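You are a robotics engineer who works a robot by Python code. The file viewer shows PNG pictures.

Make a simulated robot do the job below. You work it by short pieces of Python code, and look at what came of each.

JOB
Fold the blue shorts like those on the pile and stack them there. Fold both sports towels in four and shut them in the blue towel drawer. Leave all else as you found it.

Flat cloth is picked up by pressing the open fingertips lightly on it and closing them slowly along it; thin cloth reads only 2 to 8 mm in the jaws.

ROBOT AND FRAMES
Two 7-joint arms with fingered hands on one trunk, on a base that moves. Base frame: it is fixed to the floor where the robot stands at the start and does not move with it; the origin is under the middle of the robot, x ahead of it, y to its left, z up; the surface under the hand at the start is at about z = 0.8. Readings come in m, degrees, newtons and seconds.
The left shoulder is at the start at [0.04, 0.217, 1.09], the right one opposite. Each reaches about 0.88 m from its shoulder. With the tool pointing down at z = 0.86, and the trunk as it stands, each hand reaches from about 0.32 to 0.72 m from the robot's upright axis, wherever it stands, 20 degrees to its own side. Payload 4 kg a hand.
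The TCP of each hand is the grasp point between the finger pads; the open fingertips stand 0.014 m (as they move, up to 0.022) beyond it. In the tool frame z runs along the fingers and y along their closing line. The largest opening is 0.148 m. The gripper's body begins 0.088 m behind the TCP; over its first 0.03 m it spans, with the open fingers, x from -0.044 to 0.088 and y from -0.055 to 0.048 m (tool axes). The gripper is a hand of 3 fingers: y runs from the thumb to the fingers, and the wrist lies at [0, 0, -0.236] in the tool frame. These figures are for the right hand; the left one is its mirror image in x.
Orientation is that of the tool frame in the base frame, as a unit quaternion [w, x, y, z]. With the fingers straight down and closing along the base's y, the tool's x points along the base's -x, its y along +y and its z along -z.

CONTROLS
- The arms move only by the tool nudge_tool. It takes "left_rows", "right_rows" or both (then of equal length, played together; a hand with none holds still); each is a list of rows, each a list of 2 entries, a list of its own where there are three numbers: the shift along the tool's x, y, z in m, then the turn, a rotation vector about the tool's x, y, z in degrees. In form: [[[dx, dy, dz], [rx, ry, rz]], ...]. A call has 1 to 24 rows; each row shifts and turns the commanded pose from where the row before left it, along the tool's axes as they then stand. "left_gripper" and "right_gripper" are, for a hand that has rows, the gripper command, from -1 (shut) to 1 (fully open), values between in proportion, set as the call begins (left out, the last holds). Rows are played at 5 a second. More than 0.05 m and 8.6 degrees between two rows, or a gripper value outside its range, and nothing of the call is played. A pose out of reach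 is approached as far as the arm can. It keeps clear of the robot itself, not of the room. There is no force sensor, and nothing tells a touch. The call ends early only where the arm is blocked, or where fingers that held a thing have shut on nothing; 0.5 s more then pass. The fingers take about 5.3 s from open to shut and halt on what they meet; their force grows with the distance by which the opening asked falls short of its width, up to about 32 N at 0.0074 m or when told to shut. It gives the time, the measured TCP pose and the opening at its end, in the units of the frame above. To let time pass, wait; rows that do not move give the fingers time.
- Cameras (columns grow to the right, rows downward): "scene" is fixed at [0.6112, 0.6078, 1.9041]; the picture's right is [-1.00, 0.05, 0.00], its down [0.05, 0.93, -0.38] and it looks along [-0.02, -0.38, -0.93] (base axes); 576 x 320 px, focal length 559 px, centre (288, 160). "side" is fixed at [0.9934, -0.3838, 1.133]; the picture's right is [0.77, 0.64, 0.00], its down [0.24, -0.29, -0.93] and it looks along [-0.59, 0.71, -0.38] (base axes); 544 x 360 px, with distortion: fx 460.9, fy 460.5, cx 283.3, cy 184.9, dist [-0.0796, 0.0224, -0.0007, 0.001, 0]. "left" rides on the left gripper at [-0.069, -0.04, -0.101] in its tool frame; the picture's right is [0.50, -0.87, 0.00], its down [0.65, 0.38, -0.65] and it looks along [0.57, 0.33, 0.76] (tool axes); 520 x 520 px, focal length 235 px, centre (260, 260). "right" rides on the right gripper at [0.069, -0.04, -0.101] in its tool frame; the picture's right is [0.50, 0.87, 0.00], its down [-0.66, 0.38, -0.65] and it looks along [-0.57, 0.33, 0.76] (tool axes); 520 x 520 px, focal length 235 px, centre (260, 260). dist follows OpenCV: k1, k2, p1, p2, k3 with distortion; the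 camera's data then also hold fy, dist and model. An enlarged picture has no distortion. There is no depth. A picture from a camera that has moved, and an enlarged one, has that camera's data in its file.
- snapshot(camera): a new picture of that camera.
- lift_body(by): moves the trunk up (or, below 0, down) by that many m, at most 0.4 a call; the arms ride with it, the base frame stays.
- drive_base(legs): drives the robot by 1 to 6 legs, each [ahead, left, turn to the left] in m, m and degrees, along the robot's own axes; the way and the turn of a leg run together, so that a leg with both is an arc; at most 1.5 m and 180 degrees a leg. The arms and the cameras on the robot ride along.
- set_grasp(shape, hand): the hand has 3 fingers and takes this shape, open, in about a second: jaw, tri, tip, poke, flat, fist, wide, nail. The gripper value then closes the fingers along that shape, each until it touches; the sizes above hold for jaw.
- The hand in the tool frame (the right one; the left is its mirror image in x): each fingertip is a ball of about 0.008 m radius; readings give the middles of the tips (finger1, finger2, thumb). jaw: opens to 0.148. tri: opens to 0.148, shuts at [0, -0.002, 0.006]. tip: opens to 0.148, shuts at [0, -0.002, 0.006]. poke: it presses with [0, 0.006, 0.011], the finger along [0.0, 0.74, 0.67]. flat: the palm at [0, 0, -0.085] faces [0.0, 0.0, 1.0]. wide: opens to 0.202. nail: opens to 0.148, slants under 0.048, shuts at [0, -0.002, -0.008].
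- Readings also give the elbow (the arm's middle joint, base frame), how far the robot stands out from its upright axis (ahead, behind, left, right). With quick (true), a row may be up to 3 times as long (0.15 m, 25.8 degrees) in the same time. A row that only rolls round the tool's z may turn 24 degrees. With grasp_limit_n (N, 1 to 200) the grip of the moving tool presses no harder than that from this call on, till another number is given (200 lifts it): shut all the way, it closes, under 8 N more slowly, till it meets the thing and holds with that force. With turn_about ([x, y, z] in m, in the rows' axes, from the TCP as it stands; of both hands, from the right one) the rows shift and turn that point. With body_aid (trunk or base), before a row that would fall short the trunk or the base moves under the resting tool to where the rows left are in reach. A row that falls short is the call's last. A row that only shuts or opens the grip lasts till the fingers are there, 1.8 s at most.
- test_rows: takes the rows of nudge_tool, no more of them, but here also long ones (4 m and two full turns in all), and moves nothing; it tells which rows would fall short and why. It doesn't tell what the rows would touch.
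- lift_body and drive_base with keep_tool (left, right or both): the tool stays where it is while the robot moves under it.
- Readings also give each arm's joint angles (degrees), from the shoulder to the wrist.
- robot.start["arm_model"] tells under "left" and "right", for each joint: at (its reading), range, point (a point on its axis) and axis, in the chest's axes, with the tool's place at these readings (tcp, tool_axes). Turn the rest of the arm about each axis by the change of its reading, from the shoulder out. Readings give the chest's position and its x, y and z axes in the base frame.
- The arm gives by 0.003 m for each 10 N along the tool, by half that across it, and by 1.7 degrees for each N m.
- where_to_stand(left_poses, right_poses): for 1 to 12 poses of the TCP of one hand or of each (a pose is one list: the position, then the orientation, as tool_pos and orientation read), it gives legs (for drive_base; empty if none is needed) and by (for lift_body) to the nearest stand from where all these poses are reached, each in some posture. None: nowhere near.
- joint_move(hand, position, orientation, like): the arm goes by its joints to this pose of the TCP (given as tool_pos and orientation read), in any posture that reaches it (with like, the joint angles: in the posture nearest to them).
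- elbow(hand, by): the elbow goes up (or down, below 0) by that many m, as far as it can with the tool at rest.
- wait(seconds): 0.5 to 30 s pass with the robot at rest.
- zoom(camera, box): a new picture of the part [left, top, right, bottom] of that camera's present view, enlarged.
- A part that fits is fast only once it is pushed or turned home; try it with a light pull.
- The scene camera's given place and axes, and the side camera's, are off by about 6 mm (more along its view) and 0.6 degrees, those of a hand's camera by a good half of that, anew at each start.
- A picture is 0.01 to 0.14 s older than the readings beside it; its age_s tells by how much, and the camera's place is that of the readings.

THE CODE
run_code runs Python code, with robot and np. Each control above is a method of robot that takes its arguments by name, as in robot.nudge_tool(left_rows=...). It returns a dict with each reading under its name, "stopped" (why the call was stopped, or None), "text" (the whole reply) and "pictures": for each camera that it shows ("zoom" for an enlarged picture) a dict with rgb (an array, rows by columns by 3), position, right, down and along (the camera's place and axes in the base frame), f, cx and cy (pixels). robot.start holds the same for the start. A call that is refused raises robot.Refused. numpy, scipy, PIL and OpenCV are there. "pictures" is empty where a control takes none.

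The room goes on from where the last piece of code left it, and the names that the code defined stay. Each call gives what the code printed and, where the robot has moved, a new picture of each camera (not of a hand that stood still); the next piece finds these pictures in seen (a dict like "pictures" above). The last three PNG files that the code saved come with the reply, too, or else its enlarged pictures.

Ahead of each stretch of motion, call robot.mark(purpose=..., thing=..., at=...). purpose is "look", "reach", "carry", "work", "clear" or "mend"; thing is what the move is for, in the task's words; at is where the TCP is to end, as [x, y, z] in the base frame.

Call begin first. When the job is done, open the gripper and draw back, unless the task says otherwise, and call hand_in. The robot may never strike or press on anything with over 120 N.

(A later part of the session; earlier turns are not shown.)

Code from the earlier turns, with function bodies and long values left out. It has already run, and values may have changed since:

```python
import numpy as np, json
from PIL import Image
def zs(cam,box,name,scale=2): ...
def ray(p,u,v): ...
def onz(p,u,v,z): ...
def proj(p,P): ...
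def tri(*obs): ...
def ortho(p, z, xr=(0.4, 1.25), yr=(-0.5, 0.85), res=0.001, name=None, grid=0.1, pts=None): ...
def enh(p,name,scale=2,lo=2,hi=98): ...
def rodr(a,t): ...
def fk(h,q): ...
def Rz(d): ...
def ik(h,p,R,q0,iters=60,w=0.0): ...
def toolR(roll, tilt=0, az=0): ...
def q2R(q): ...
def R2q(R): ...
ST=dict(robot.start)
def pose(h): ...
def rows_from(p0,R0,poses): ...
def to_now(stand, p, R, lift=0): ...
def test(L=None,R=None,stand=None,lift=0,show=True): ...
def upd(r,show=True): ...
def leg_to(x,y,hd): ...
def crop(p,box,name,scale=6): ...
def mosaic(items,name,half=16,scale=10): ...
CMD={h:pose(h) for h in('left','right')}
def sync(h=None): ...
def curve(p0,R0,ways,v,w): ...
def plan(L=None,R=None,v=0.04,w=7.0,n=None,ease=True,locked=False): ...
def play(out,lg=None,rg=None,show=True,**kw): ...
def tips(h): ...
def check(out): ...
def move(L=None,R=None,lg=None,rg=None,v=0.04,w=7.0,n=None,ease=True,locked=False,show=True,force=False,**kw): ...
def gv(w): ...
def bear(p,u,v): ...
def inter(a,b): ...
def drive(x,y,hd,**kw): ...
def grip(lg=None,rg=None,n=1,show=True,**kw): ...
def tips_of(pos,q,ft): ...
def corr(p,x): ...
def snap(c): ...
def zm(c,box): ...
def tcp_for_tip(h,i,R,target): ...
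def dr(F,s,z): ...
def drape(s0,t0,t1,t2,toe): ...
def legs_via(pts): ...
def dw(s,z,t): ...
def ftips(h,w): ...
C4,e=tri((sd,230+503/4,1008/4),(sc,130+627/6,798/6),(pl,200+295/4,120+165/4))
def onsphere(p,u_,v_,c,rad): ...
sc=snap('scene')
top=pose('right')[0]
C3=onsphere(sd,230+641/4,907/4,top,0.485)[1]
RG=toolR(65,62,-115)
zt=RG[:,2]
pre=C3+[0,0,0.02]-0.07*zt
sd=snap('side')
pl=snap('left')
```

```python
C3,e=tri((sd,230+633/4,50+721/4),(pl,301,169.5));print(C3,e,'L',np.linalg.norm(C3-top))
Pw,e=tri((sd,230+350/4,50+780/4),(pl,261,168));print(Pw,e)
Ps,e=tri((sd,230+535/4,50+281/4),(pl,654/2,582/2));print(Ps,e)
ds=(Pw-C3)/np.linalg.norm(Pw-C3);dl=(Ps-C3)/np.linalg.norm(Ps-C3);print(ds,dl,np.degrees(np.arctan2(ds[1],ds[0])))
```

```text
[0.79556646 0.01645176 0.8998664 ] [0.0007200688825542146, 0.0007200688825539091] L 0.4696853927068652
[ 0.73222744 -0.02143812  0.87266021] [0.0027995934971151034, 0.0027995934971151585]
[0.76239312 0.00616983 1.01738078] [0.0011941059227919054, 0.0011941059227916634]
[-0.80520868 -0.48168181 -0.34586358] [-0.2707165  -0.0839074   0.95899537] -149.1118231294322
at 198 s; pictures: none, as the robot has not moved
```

```python
RG=toolR(62,62,-118);zt=RG[:,2];yt=RG[:,1]
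g=C3+0.018*ds+0.02*dl+0.003*yt-0.004*zt;print(g)
robot.mark(purpose='reach',thing='white sports towel',at=g.round(3).tolist())
r=move(L=[(g-0.045*zt+0.006*yt*-1,RG),(g,RG)],lg=gv(0.05),v=0.015)
p=zs('left',[150,130,370,350],'a.png',1.4)
robot.mark(purpose='work',thing='white sports towel',at=g.round(3).tolist())
r=grip(lg=-1,n=2,grasp_limit_n=16)
p=zs('left',[150,130,370,350],'b.png',1.4)
```

```text
[0.7746676  0.01063014 0.91469865]
stopped None t 200.2 base [0.2263, 0.1583, -5.9] chest z 1.0902
  left [0.7757, 0.0099, 0.915] z [-0.41 -0.78 -0.47] w 0.049 q [81.3, 10.8, -82.6, 50.7, -65.0, 88.2, -19.1] elb [0.651, 0.371, 1.039]
  right [0.7002, 0.0199, 1.36] z [ 0.37  0.03 -0.93] w 0.0047 q [149.3, 9.8, -103.4, 48.4, -105.7, 136.1, -120.5] elb [0.433, -0.115, 1.401]
  err left [ 1.  -0.7  0.3] deg 0.4 tips [[0.7654, 0.0243, 0.8876], [0.7522, 0.001, 0.9369], [0.8022, -0.0099, 0.9124]]
stopped None t 203.7 base [0.2263, 0.1583, -5.9] chest z 1.0902
  left [0.7754, 0.0109, 0.9146] z [-0.41 -0.78 -0.47] w 0.0 q [81.2, 11.0, -82.6, 51.0, -65.0, 88.1, -19.0] elb [0.651, 0.372, 1.039]
  right [0.7001, 0.02, 1.3599] z [ 0.37  0.03 -0.93] w 0.0047 q [149.3, 9.8, -103.4, 48.4, -105.7, 136.1, -120.4] elb [0.433, -0.115, 1.401]
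  tips left [[-0.0076, 0.0059, 0.0068], [0.0081, 0.0071, 0.007], [0.0006, -0.0079, 0.0068]] err [ 0.7  0.3 -0.1]
at 204 s; pictures: scene, left, side, a.png, b.png
```

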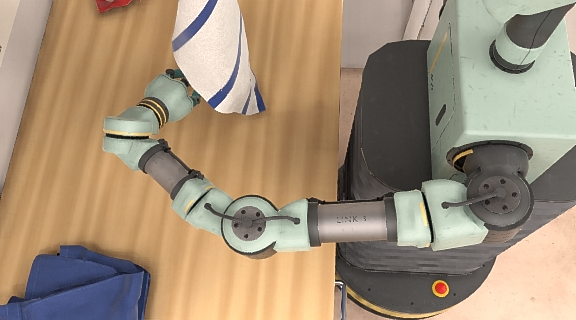

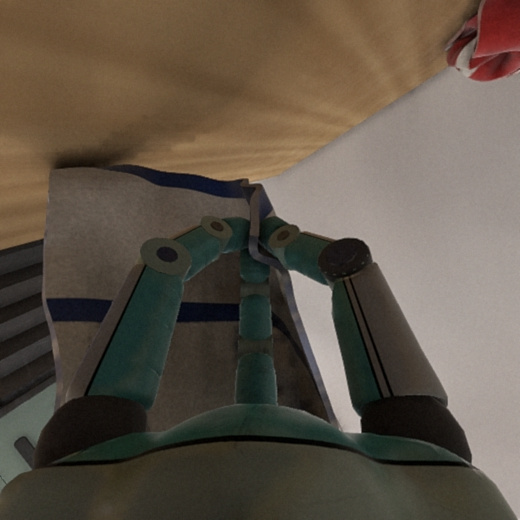

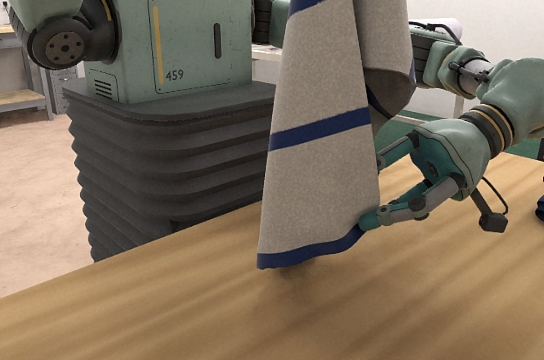

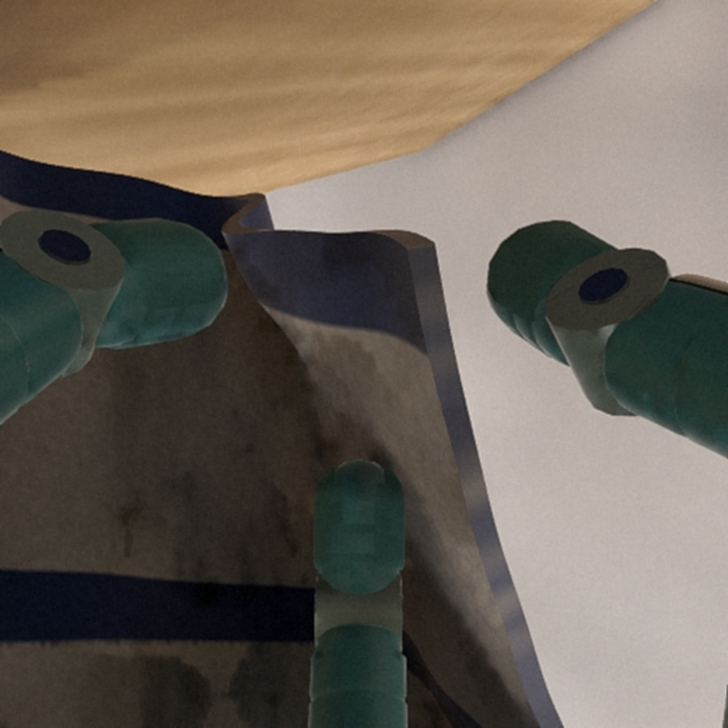

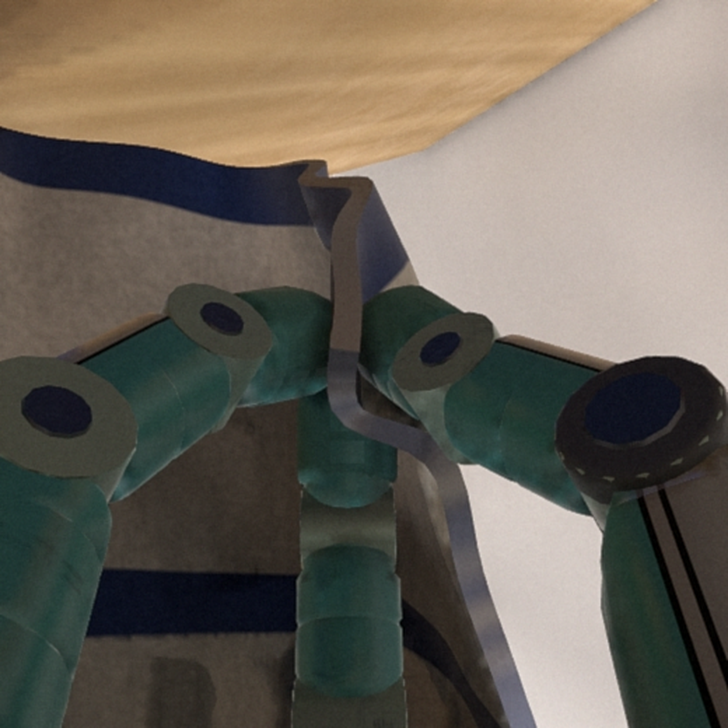

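```python
ut=np.array([np.cos(np.radians(-5.9)),np.sin(np.radians(-5.9)),0]);vt=np.array([-ut[1],ut[0],0]);ez=np.array([0,0,1.])
O=np.array([0.474,0,0])
def T(a,b,z): return O+a*ut+b*vt+z*ez   # a: depth from the table's edge, b: along it to the left
def Tinv(p): d=np.asarray(p)-O;return np.array([d@ut,d@vt,p[2]])
print(Tinv(np.r_[ST['robot x, y, heading'][:2],0]))
for roll in (250,265,280,295):
    r=test(R=[((0.67,-0.04,1.29),toolR(225,12,30)),(T(0.14,-0.085,1.15),toolR(roll,10,84)),(T(0.26,-0.085,0.96),toolR(roll,10,84)),(T(0.1,-0.085,0.83),toolR(roll,20,20))],show=False);print(roll,r['text'].split('\n')[0][:150])
```

```text
[-0.26265995  0.13199974  0.        ]
250 right hand would fall short: row 4 (row 4: joint 4 at its end (1 is at the shoulder); short by 0.018 m and 2.0 degrees; the last pose is in reach with
265 right hand would fall short: row 4 (row 4: joint 4 at its end (1 is at the shoulder); short by 0.018 m and 2.0 degrees; the last pose is in reach with
280 right hand would fall short: row 2, 3, 4 (row 2: joint 7 at its end (1 is at the shoulder); short by 0.023 m and 8.0 degrees; the last pose is in reac
295 right hand would fall short: row 2, 3, 4 (row 2: joint 7 at its end (1 is at the shoulder); short by 0.062 m and 26.0 degrees; the last pose is in rea
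at 204 s; pictures: scene, side
```

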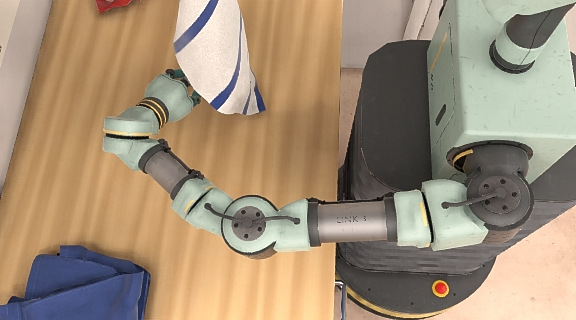

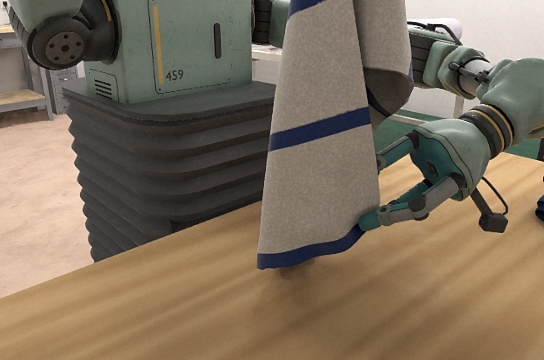

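```python
bL,bR=0.352,-0.088
robot.mark(purpose='work',thing='white sports towel',at=T(0.17,bR,1.15).round(3).tolist())
Lw=[((0.765,0.13,0.97),toolR(70,55,-108)),((0.72,0.26,1.06),toolR(80,35,-98)),(T(0.17,bL,1.15),toolR(84,15,-96))]
Rw=[((0.69,0.0,1.35),toolR(215,18,15)),((0.665,-0.05,1.29),toolR(240,12,45)),(T(0.17,bR,1.15),toolR(262,10,84))]
out=plan(Lw,Rw,v=0.025,w=5,locked=True)
print('max dist',max(np.linalg.norm(a[0]-b[0]) for a,b in zip(out['left'],out['right'])),np.linalg.norm(CMD['left'][0]-CMD['right'][0]))
if check(out): r=play(out)
```

```text
max dist 0.446956453979979 0.4516152499398197
STOPPED stopped in row 19 (right hand): the held thing left the tool; the commanded pose is now the measured one
stopped stopped in row 19 (right hand): the held thing left the tool; the commanded pose is now the measured one t 208.4 base [0.2263, 0.1583, -5.9] chest z 1.0892
  left [0.6789, 0.3329, 1.1488] z [-0.03 -0.27 -0.96] w 0.0 q [132.0, 47.0, -98.4, 93.6, -90.9, 121.5, 10.3] elb [0.516, 0.593, 1.268]
  right [0.6349, -0.1041, 1.1515] z [ 0.02  0.17 -0.98] w 0.0 q [133.3, 44.0, -99.0, 93.7, -95.3, 125.4, -167.2] elb [0.431, -0.315, 1.281]
  err left [0. 0. 0.] deg 0.0 tips [[0.6736, 0.339, 1.1402], [0.6707, 0.3252, 1.1443], [0.6865, 0.3297, 1.1424]]
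  err right [0. 0. 0.] deg 0.0 tips [[0.6417, -0.0985, 1.1443], [0.6375, -0.1116, 1.1424], [0.6286, -0.101, 1.1444]]
at 208 s; pictures: scene, right, left, side
```

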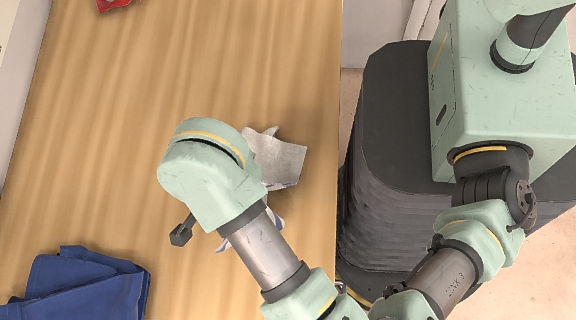

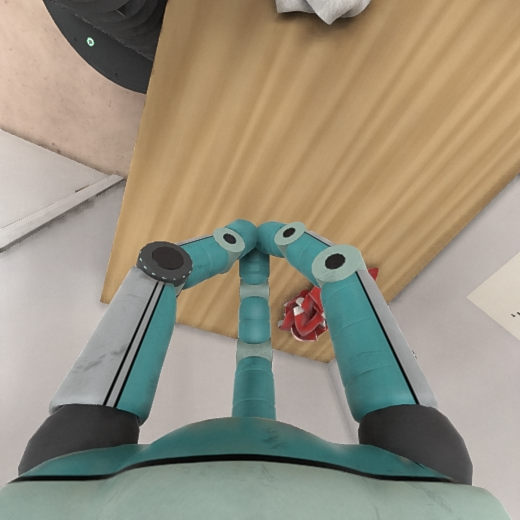

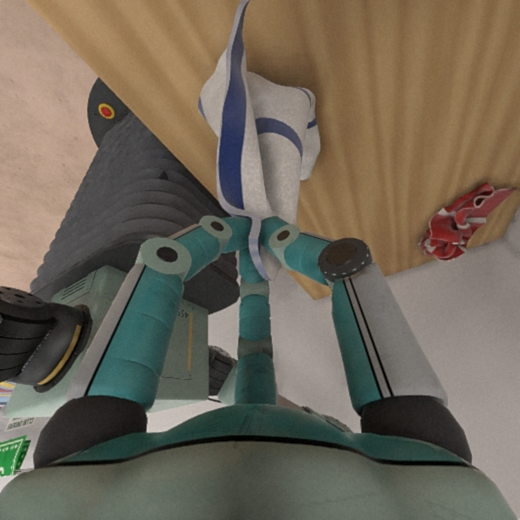

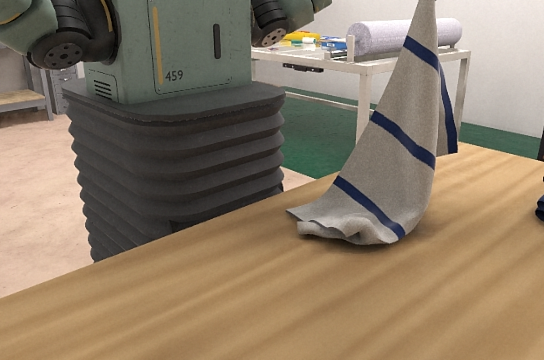

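```python
ZS=zm('scene',[225,105,335,205]);Image.fromarray(ZS['rgb']).resize((1152,640),Image.LANCZOS).save('a.png')
ZD=zm('side',[270,160,430,265]);Image.fromarray(ZD['rgb']).resize((1088,720),Image.LANCZOS).save('b.png')
```

```text
at 212 s; pictures: a.png, b.png
```

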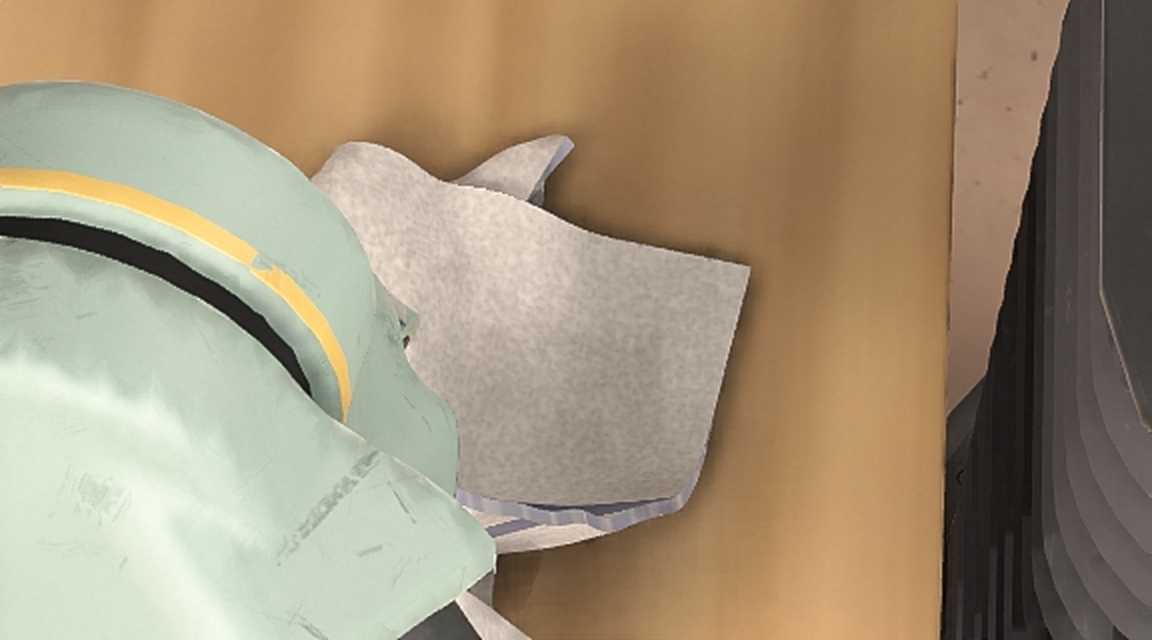

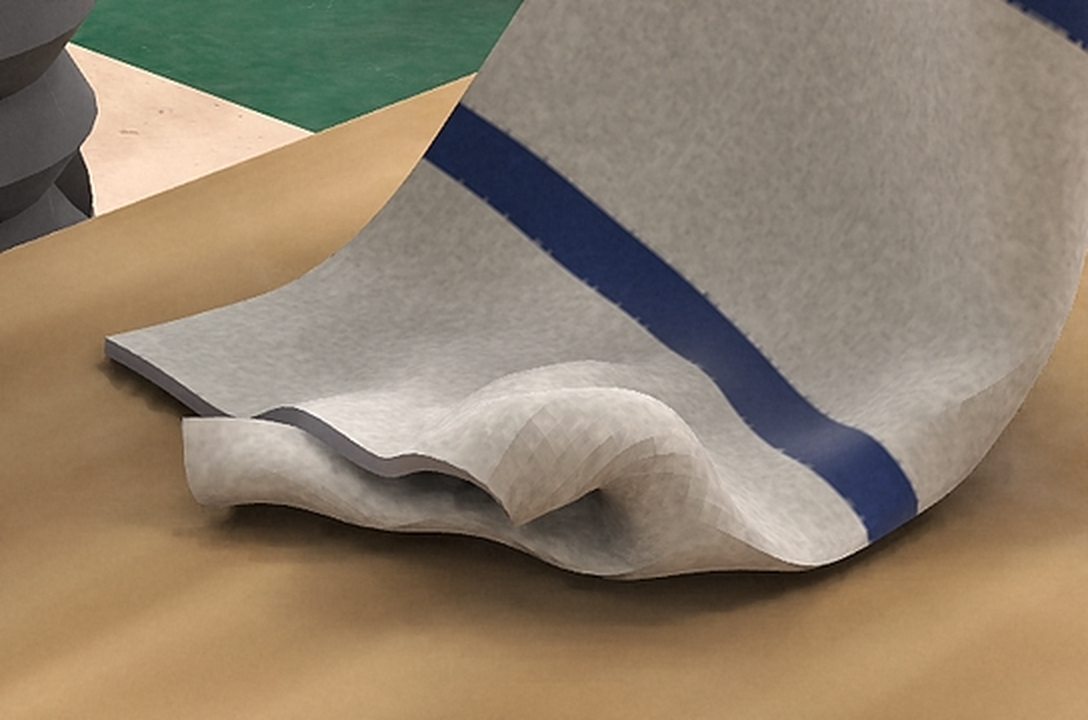

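```python
C1,e=tri((ZS,750/2,267/2),(ZD,106/2,340/2));print(C1,e)
Pe=onz(ZS,715/2,430/2,0.806);e1=Pe-C1;e1[2]=0;e1/=np.linalg.norm(e1);print(np.degrees(np.arctan2(e1[1],e1[0])))
n1=np.array([e1[1],-e1[0],0]);c=C1+0.047*e1+0.008*n1
az_out=np.degrees(np.arctan2(-n1[1],-n1[0]))%360;RC=toolR(az_out-30);print(c,az_out)
robot.mark(purpose='mend',thing='white sports towel',at=[round(c[0],3),round(c[1],3),0.815])
r=move(R=[((0.60,0.06,0.98),toolR(200)),((c[0],c[1],0.86),RC)],L=[((0.67,0.385,1.10),toolR(84,15,-96)),((0.655,0.43,1.04),toolR(84,18,-96))],rg=gv(0.066),v=0.035,w=8,locked=True)
ortho(snap('right'),0.804,xr=(0.48,0.72),yr=(0.06,0.30),res=0.0003,name='b.png',grid=0.05,pts=tips('right'))
```

```text
[0.55496245 0.13409049 0.80663214] [0.00014641103627858554, 0.00014641103627868298]
75.87703904864624
[0.57418882 0.17771785 0.80663214] 165.87703904864622
stopped None t 216.6 base [0.2263, 0.1583, -5.9] chest z 1.0892
  left [0.6556, 0.4299, 1.0402] z [-0.03 -0.3  -0.95] w 0.0 q [125.2, 67.3, -101.2, 108.4, -95.3, 114.7, 6.3] elb [0.4611, 0.678, 1.182]
  right [0.5752, 0.1802, 0.8607] z [-0.  0. -1.] w 0.0659 q [93.1, 4.6, -91.5, 114.4, -121.2, 105.8, 24.7] elb [0.61, -0.099, 1.109]
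  err left [ 0.6 -0.1  0.2] deg 0.3 tips [[0.6503, 0.4357, 1.0314], [0.6474, 0.4221, 1.0361], [0.6632, 0.4264, 1.0339]]
  err right [1.  2.5 0.7] deg 0.3 tips [[0.586, 0.1407, 0.8547], [0.5354, 0.1902, 0.8543], [0.6037, 0.2101, 0.8547]]
at 217 s; pictures: scene, right, left, side, b.png
```

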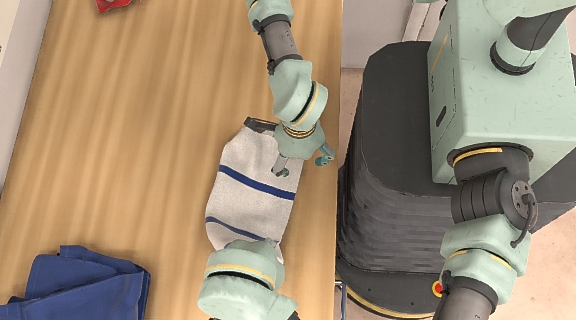

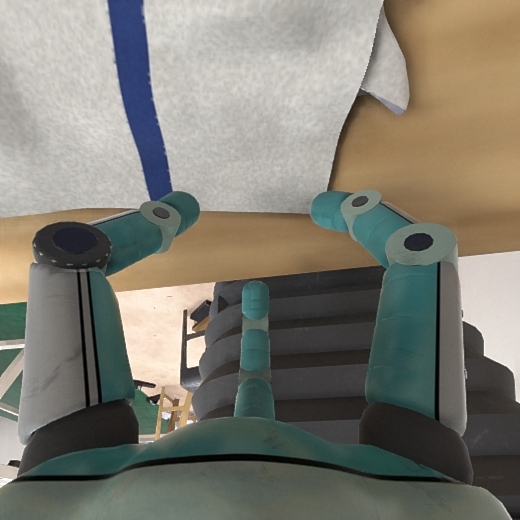

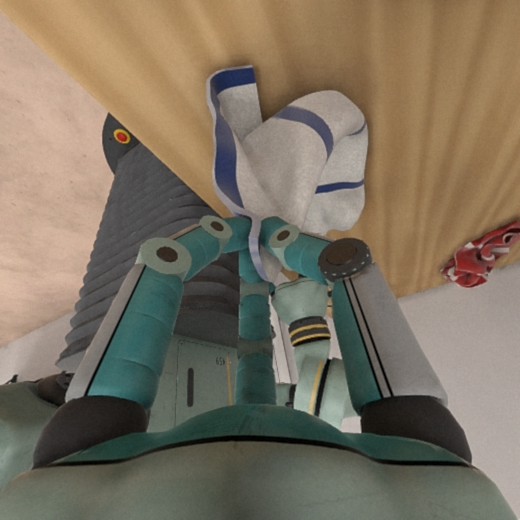

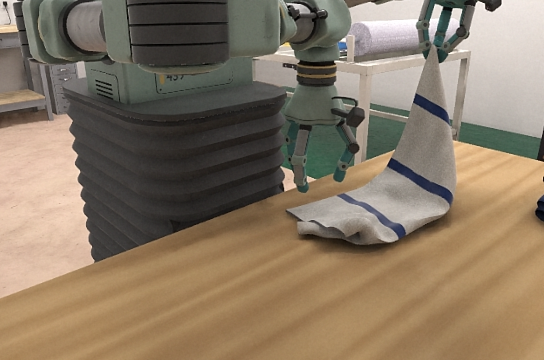

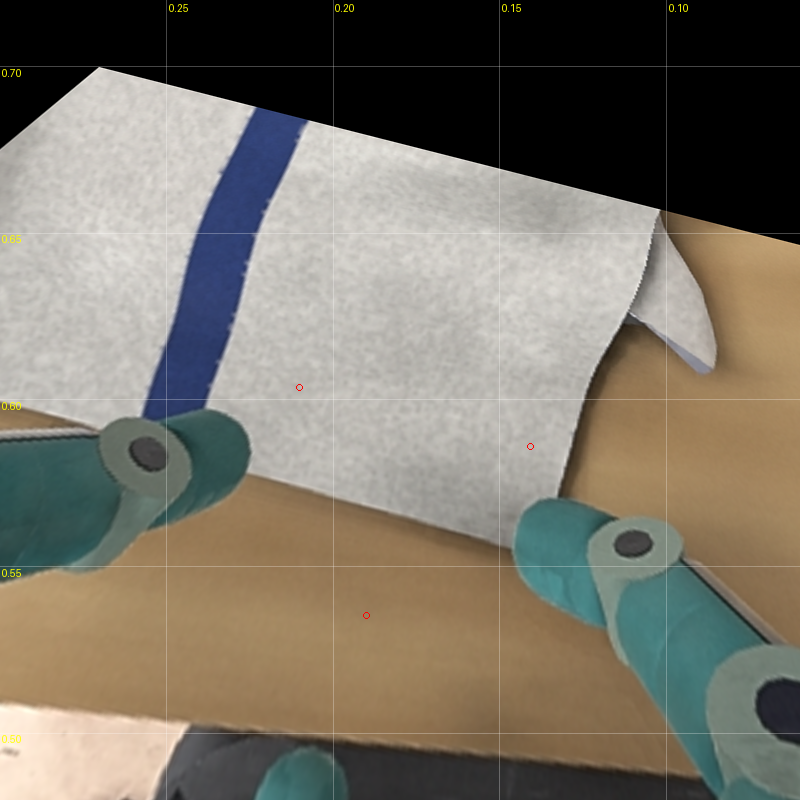

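```python
r=move(R=[((c[0],c[1],0.83),RC),((c[0],c[1],0.8132),RC)],v=0.012)
r=grip(rg=-1,n=4,grasp_limit_n=20)
p=zs('right',[150,130,370,350],'b.png',1.6)
```

```text
stopped None t 218.2 base [0.2263, 0.1583, -5.9] chest z 1.0893
  left [0.655, 0.43, 1.0403] z [-0.03 -0.3  -0.95] w 0.0 q [125.1, 67.3, -101.3, 108.3, -95.3, 114.6, 6.3] elb [0.4611, 0.678, 1.182]
  right [0.5756, 0.18, 0.8171] z [ 0. -0. -1.] w 0.0662 q [89.0, 4.3, -95.8, 114.0, -125.7, 102.6, 26.4] elb [0.61, -0.097, 1.08]
  err right [1.4 2.3 3.9] deg 0.1 tips [[0.5864, 0.1405, 0.8113], [0.5358, 0.1899, 0.8104], [0.6042, 0.2098, 0.8111]]
stopped None t 221.9 base [0.2263, 0.1583, -5.9] chest z 1.0892
  left [0.6554, 0.4299, 1.0403] z [-0.03 -0.3  -0.95] w 0.0 q [125.2, 67.3, -101.2, 108.4, -95.3, 114.7, 6.3] elb [0.4611, 0.678, 1.182]
  right [0.5765, 0.1809, 0.8158] z [ 0.    0.01 -1.  ] w 0.0133 q [88.7, 4.5, -95.7, 114.0, -125.9, 102.3, 26.4] elb [0.61, -0.098, 1.079]
  tips right [[0.0147, 0.0077, 0.0011], [-0.0019, 0.0038, 0.0047], [0.0006, -0.0107, 0.0045]] err [2.3 3.2 2.6]
at 222 s; pictures: scene, right, side, b.png
```

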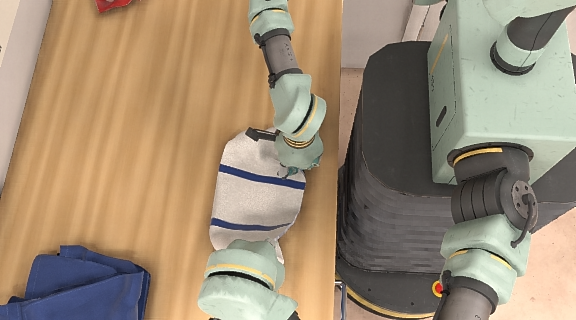

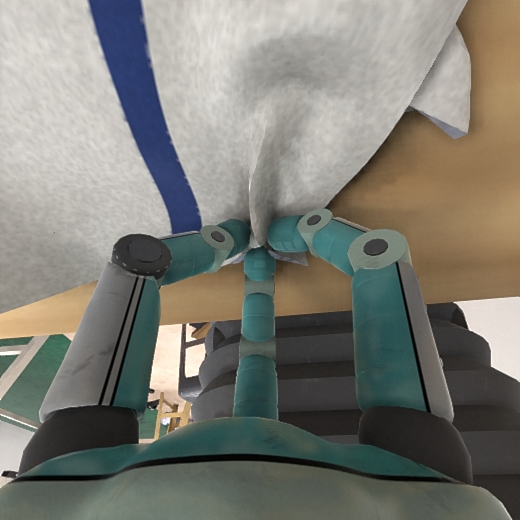

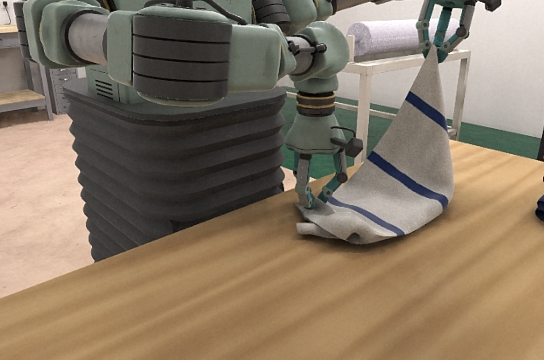

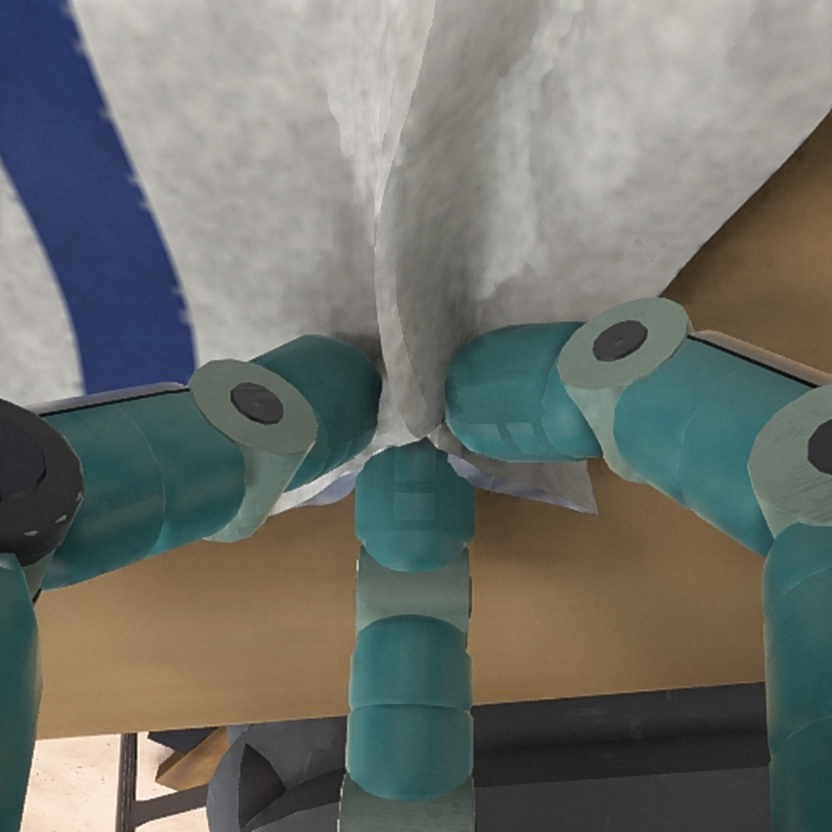

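```python
import inspect, time
print(pose('left'), pose('right'))
```

```text
(array([0.6554, 0.4299, 1.0403]), array([[-1.02043797e-01, -9.94229032e-01, -3.31012875e-02],
       [-9.46832870e-01,  1.07277582e-01, -3.03313430e-01],
       [ 3.05114044e-01,  3.90133035e-04, -9.52315740e-01]])) (array([0.5765, 0.1809, 0.8158]), array([[ 0.71874156, -0.69527086,  0.00300009],
       [-0.69527086, -0.71870956,  0.00741622],
       [-0.00300009, -0.00741622, -0.999968  ]]))
at 222 s; pictures: none, as the robot has not moved
```

```python
ps=snap('scene'); pd=snap('side')
Image.fromarray(ps['rgb']).resize((1152,640),Image.LANCZOS).save('a.png')
Image.fromarray(pd['rgb']).resize((1088,720),Image.LANCZOS).save('b.png')
pl=snap('left');pr=snap('right')
Image.fromarray(np.hstack([pl['rgb'],pr['rgb']])).save('c.png')
print({k:v for k,v in ST.items() if k not in('text','pictures')})
```

```text
{'stopped': None, 't': 221.9, 'left_tool_pos': [0.6554, 0.4299, 1.0403], 'left_orientation': [-0.115, -0.66, 0.735, -0.103], 'left_width': 0.0, 'left_shape': 'jaw', 'left_fingertips': [[-0.0076, 0.0059, 0.0068], [0.007, 0.0073, 0.0066], [0.0006, -0.0079, 0.0068]], 'left_joint angles': [125.2, 67.3, -101.2, 108.4, -95.3, 114.7, 6.3], 'left_elbow': [0.4611, 0.678, 1.182], 'right_tool_pos': [0.5765, 0.1809, 0.8158], 'right_orientation': [-0.004, 0.927, -0.375, 0.0], 'right_width': 0.0133, 'right_shape': 'jaw', 'right_fingertips': [[0.0147, 0.0077, 0.0011], [-0.0019, 0.0038, 0.0047], [0.0006, -0.0107, 0.0045]], 'right_joint angles': [88.7, 4.5, -95.7, 114.0, -125.9, 102.3, 26.4], 'right_elbow': [0.61, -0.098, 1.079], 'trunk travel left (down, up)': [-0.26, 0.246], 'robot x, y, heading': [0.2263, 0.1583, -5.9], 'stands out': [0.47, 0.28, 0.62, 0.28], 'chest position': [0.2314, 0.1581, 1.0892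], 'chest axes': [[0.995, -0.0996, -0.0038], [0.0995, 0.995, -0.0021], [0.004, 0.0017, 1.0]], 'arm_model': {'left': {'at': [84.8, 67.74, -66.69, 115.38, -135.59, 136.9, -93.38], 'range': [[-66.0, 170.0], [-23.0, 147.0], [-147.0, 147.0], [2.0, 144.0], [-164.0, 164.0], [-164.0, 164.0], [-172.0, 172.0]], 'point': [[0.0354, 0.1449, 0.0012], [0.0354, 0.215, 0.0013], [0.0768, 0.3164, -0.0022], [0.1998, 0.5425, -0.0006], [0.2777, 0.5, 0.0296], [0.3975, 0.3656, 0.0868], [0.398, 0.3656, 0.0318]], 'axis': [[0.0, -1.0, -0.0014], [0.0864, -0.0014, 0.9963], [-0.3774, -0.9255, 0.0314], [0.2855, -0.1486, -0.9468], [-0.6341, 0.7115, -0.3028], [-0.0583, 0.864, 0.5001], [-0.0094, -0.0006, 1.0]], 'slides': [False, False, False, False, False, False, False], 'tcp': [0.3997, 0.3657, -0.1488], 'tool_axes': [[-1.0, -0.0029, -0.0094], [-0.0029, 1.0, 0.0005], [0.0094, 0.0006, -1.0]]}, 'right': {'at': [112.0, 19.59, -99.67, 102.54, -101.52, 100.74, 138.92], 'range': [[-66.0, 170.0], [-23.0, 147.0], [-147.0, 147.0], [2.0, 144.0], [-164.0, 164.0], [-164.0, 164.0], [-172.0, 172.0]], 'point': [[0.0354, -0.148, 0.0008], [0.0354, -0.2181, 0.0007], [0.131, -0.2549, 0.0397], [0.365, -0.3128, 0.1298], [0.4083, -0.2296, 0.1307], [0.4406, -0.0445, 0.1108], [0.4411, -0.0443, 0.0558]], 'axis': [[0.0, -1.0, -0.0014], [0.3785, 0.0013, -0.9256], [0.872, -0.3358, 0.3561], [-0.321, 0.1569, 0.934], [0.1714, 0.9795, -0.1056], [-0.6491, 0.5698, -0.5039], [0.0086, 0.0033, -1.0]], 'slides': [False, False, False, False, False, False, False], 'tcp': [0.4427, -0.0437, -0.1249], 'tool_axes': [[-1.0, -0.0013, -0.0086], [-0.0013, 1.0, 0.0033], [0.0086, 0.0033, -1.0]]}}, "left joints allow a turn about the tool's z of": [170.0, -160.0], "right joints allow a turn about the tool's z of": [170.0, -210.0], 'stopped in row 1 (left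 hand)': 'the held thing left the tool; the commanded pose is now the measured one', 'stopped in row 5 (left hand)': 'the held thing left the tool; the commanded pose is now the measured one', 'stopped in row 19 (right hand)': 'the held thing left the tool; the commanded pose is now the measured one'}
at 222 s; pictures: a.png, b.png, c.png
```

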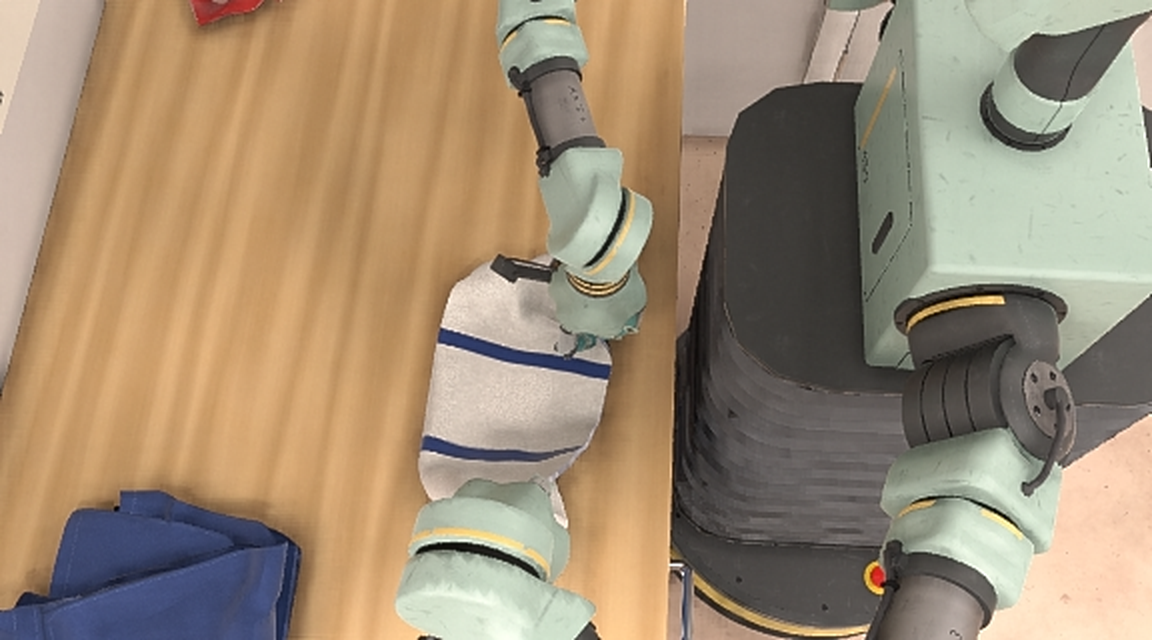

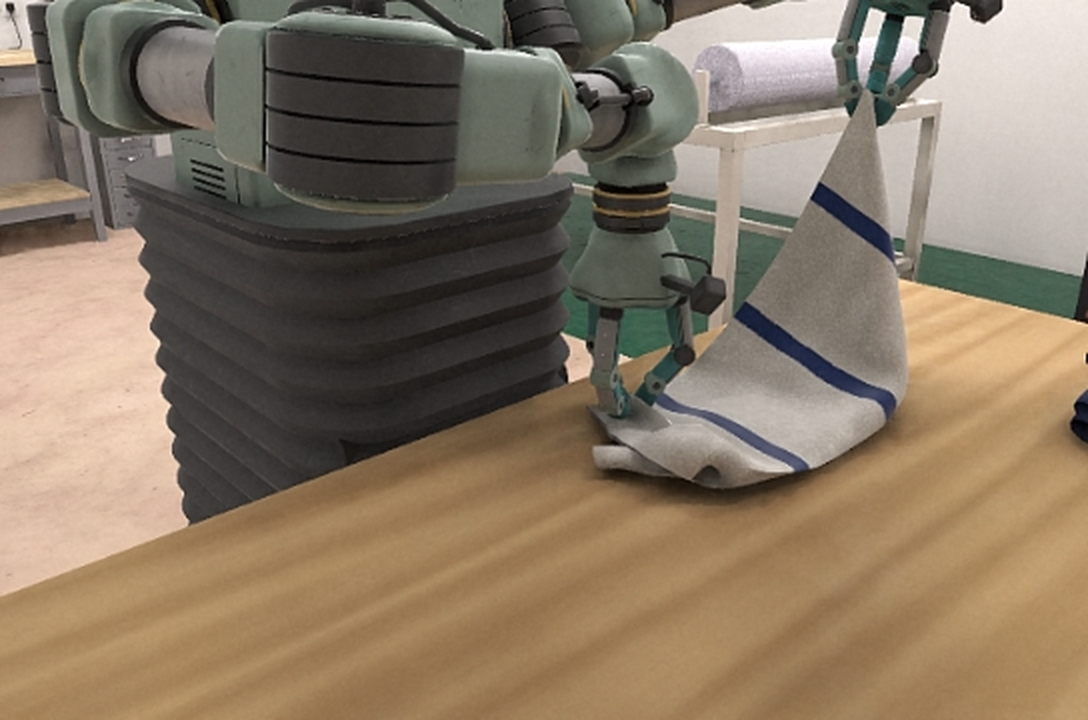

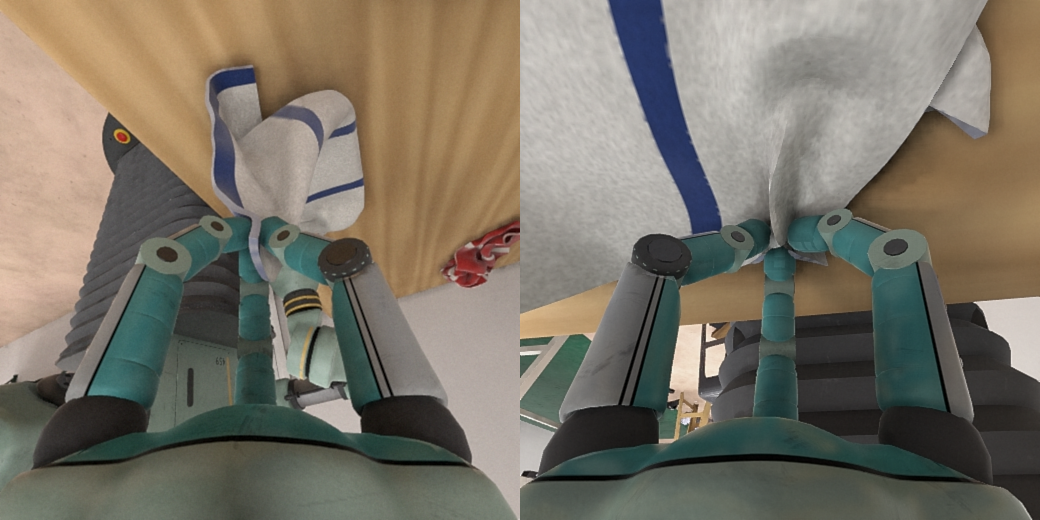

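```python
pl_,Rl_=CMD['left'];pr_,Rr_=CMD['right']
print(Tinv(pl_),Tinv(pr_))
RL=toolR(84,25,-50);RR=toolR(130,25,20)
L=[(T(0.145,0.42,1.06),toolR(84,19,-85)),(T(0.17,0.32,1.14),RL)]
R=[(T(0.10,0.15,0.90),toolR(135,6,20)),(T(0.17,-0.04,1.14),RR)]
out=plan(L,R,locked=True)
print(len(out['left']),[round(float(np.linalg.norm(a[0]-b[0])),3) for a,b in zip(out['left'],out['right'])])
print(check(out))
# subsequent poses
test(L=L+[(T(0.32,0.32,0.97),RL),(T(0.17,0.32,0.835),RL)],R=R+[(T(0.32,-0.04,0.97),RR),(T(0.17,-0.04,0.835),RR)])
```

```text
[0.13584042 0.44632766 1.04      ] [0.08139003 0.18707511 0.8132    ]
12 [0.341, 0.327, 0.318, 0.312, 0.309, 0.309, 0.312, 0.319, 0.327, 0.339, 0.352, 0.36]
True
every row is in reach
left fingertips at the last pose, as now bent (base frame): [[0.674, 0.306, 0.825], [0.671, 0.292, 0.829], [0.687, 0.297, 0.83]]
right fingertips at the last pose, as now bent (base frame): [[0.641, -0.074, 0.832], [0.635, -0.058, 0.828], [0.646, -0.051, 0.835]]
at 222 s; pictures: scene, side
```

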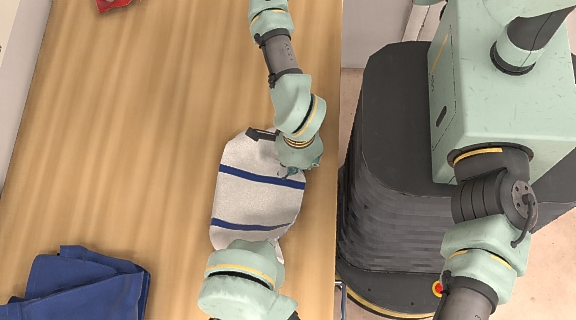

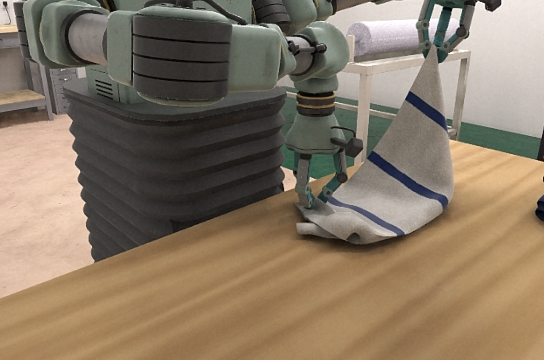

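```python
robot.mark(purpose='work',thing='white sports towel',at=T(0.17,-0.04,1.14).round(3).tolist())
r=move(L,R,locked=True,v=0.035)
print(ST['left_width'],ST['right_width'],ST['left_elbow'],ST['right_elbow'])
ps=snap('scene'); pd=snap('side')
Image.fromarray(ps['rgb']).resize((1152,640),Image.LANCZOS).save('a.png')
Image.fromarray(pd['rgb']).resize((1088,720),Image.LANCZOS).save('b.png')
```

```text
stopped None t 225.7 base [0.2263, 0.1583, -5.9] chest z 1.089
  left [0.6764, 0.3007, 1.14] z [ 0.27 -0.33 -0.9 ] w 0.0 q [130.4, 51.8, -90.5, 112.2, -94.9, 102.1, 33.1] elb [0.504, 0.616, 1.251]
  right [0.6396, -0.0554, 1.14] z [ 0.4   0.14 -0.91] w 0.0115 q [123.3, 46.1, -78.3, 116.0, -109.9, 115.1, -8.7] elb [0.446, -0.327, 1.246]
  err left [ 0.4 -0.1  0. ] deg 0.3 tips [[0.6738, 0.3059, 1.1298], [0.6702, 0.2923, 1.1339], [0.6857, 0.2975, 1.1365]]
  err right [0.6 1.9 0. ] deg 0.2 tips [[0.6439, -0.071, 1.1375], [0.6376, -0.056, 1.1324], [0.6481, -0.0487, 1.1394]]
0.0 0.0115 [0.504, 0.616, 1.251] [0.446, -0.327, 1.246]
at 226 s; pictures: scene, right, left, side, a.png, b.png
```

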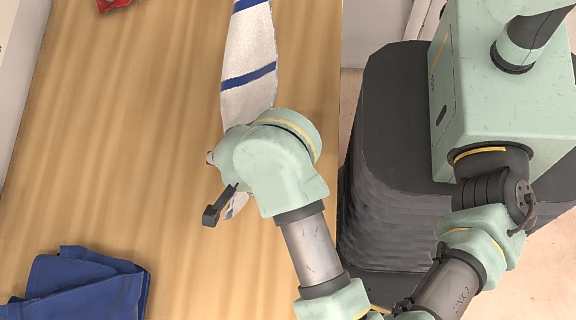

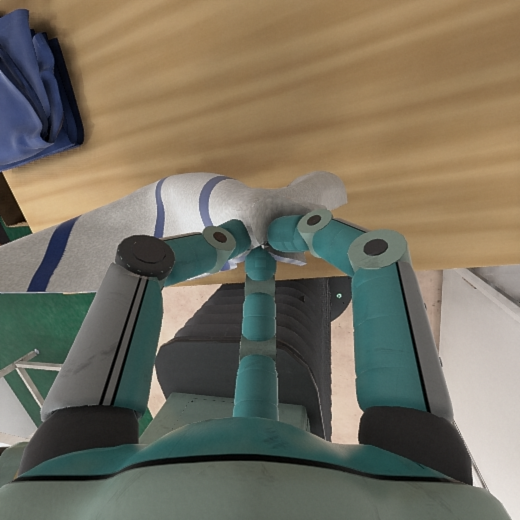

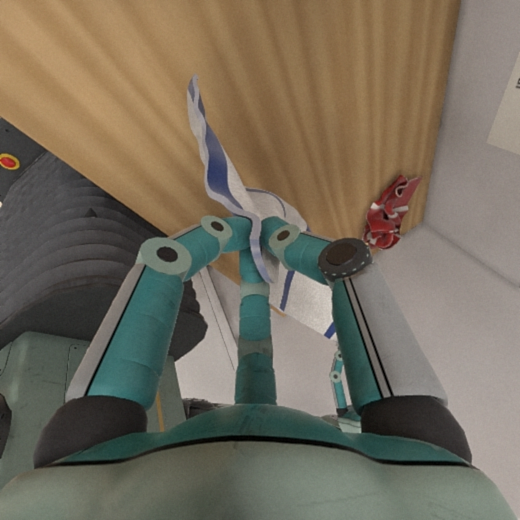

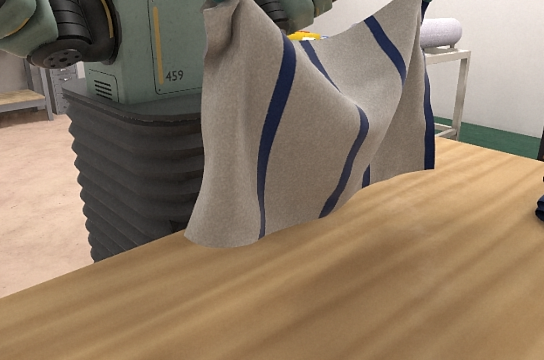

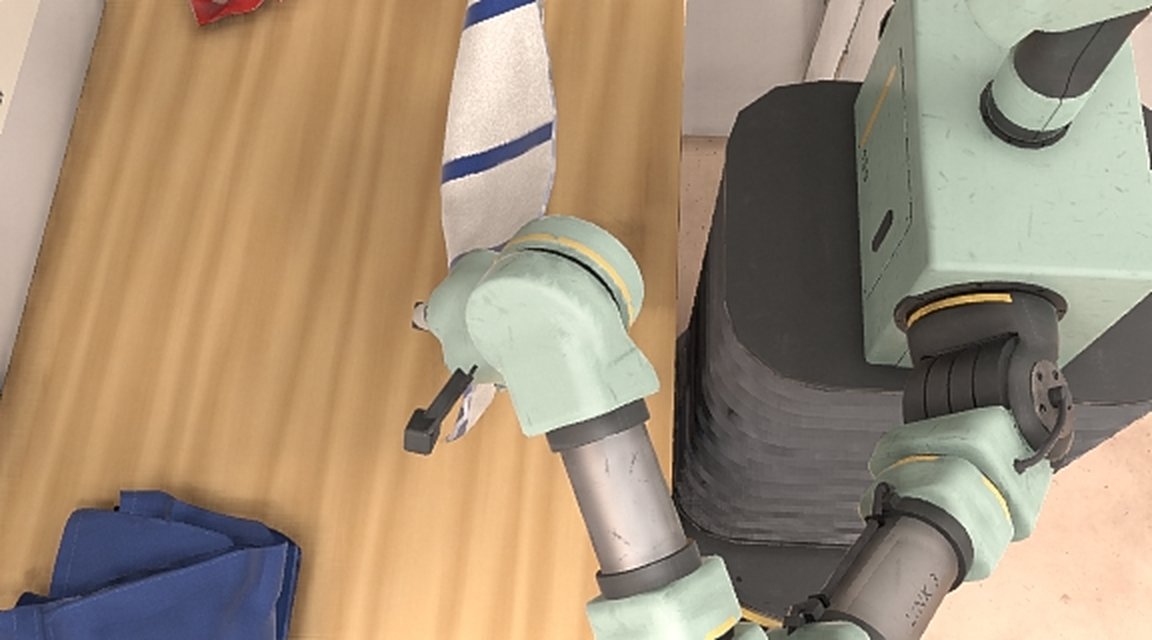

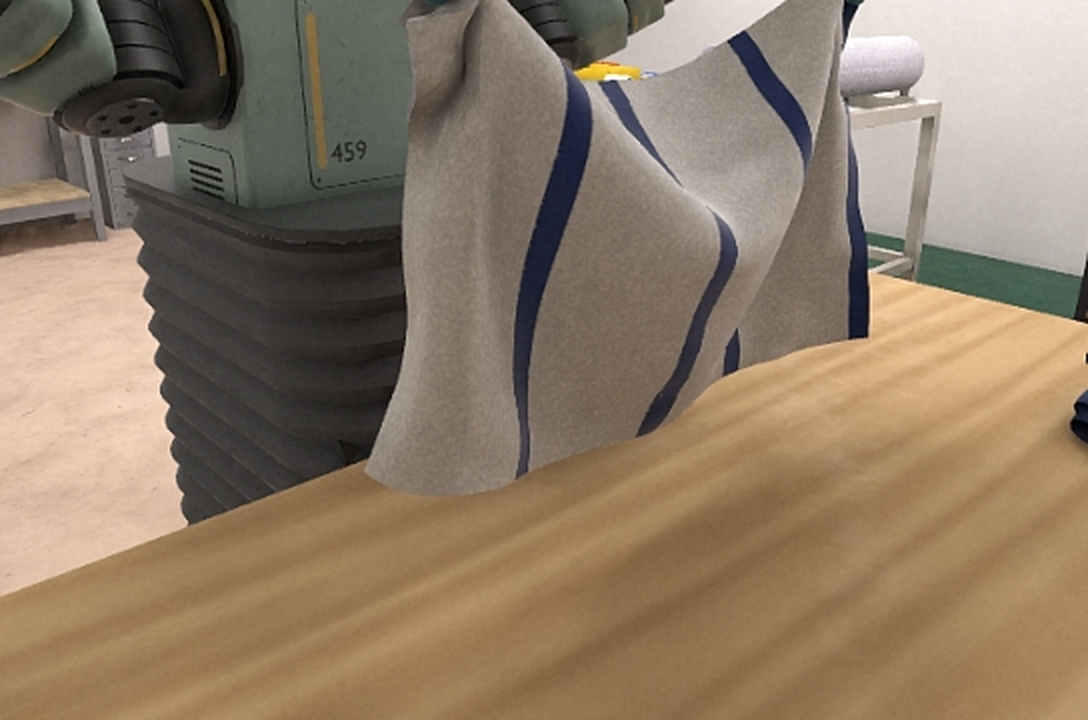

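```python
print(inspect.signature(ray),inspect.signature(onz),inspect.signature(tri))
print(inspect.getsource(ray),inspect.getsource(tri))
def ona(p,uv,a):
    o,d=ray(p,*uv) if len(inspect.signature(ray).parameters)==3 else ray(p,uv)
    t=(a-(o-O)@ut)/(d@ut);return Tinv(o+t*d)
for nm,uv,a in [('top r',(500,0),.17),('stripe1',(563,62),.145),('low',(610,82),.135),('t',(670,72),.135),('stripe3',(738,35),.14),('top l',(790,0),.15),('bot r',(365,470),.15),('bot s1',(522,477),.18),('bot s2',(642,436),.19),('bot s3',(731,373),.16),('bot l',(868,337),.18)]:
    print(nm,ona(pd,(uv[0]/2,uv[1]/2),a).round(3))
```

```text
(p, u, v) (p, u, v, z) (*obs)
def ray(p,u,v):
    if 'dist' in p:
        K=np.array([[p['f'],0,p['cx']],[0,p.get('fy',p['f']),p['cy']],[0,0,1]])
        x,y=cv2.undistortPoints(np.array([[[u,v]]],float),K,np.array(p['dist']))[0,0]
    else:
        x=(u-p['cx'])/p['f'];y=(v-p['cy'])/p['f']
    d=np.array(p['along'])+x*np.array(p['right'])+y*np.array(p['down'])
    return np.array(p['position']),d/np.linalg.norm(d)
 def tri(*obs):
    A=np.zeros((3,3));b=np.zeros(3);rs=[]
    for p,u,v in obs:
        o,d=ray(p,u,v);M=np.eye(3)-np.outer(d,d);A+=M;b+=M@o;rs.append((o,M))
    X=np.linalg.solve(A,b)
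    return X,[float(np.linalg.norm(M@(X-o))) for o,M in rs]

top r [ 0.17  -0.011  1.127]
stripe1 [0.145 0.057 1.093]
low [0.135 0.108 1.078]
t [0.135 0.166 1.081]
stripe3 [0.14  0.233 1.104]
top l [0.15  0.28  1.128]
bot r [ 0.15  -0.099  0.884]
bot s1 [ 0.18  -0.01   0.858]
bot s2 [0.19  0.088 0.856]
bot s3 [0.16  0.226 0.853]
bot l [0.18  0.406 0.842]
at 226 s; pictures: none, as the robot has not moved
```

```python
bl,br=0.33,-0.052
RL=toolR(84,25,-50);RR=toolR(130,25,20)
L=[(T(0.17,bl,1.105),RL),(T(0.215,bl,1.065),RL),(T(0.33,bl,0.965),RL)]
R=[(T(0.17,br,1.105),RR),(T(0.215,br,1.065),RR),(T(0.33,br,0.965),RR)]
robot.mark(purpose='work',thing='white sports towel',at=T(0.33,br,0.965).round(3).tolist())
r=move(L,R,locked=True,v=0.022)
ps=snap('scene'); pd=snap('side')
Image.fromarray(ps['rgb']).resize((1152,640),Image.LANCZOS).save('a.png')
Image.fromarray(pd['rgb']).resize((1088,720),Image.LANCZOS).save('b.png')
```

```text
stopped None t 229.0 base [0.2263, 0.1583, -5.9] chest z 1.09
  left [0.8367, 0.2948, 0.9644] z [ 0.27 -0.33 -0.91] w 0.0 q [105.5, 45.3, -97.4, 94.0, -103.6, 80.0, 25.4] elb [0.58, 0.579, 1.161]
  right [0.797, -0.0834, 0.9647] z [ 0.4   0.14 -0.91] w 0.0115 q [98.9, 42.6, -86.4, 99.9, -123.0, 92.2, -14.5] elb [0.507, -0.315, 1.137]
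  err left [ 0.5  0.5 -0.6] deg 0.1 tips [[0.8341, 0.3001, 0.9542], [0.8305, 0.2864, 0.9583], [0.846, 0.2916, 0.9608]]
  err right [ 0.1  2.2 -0.3] deg 0.1 tips [[0.8014, -0.099, 0.9622], [0.795, -0.084, 0.9571], [0.8055, -0.0767, 0.9641]]
at 229 s; pictures: scene, right, left, side, a.png, b.png
```

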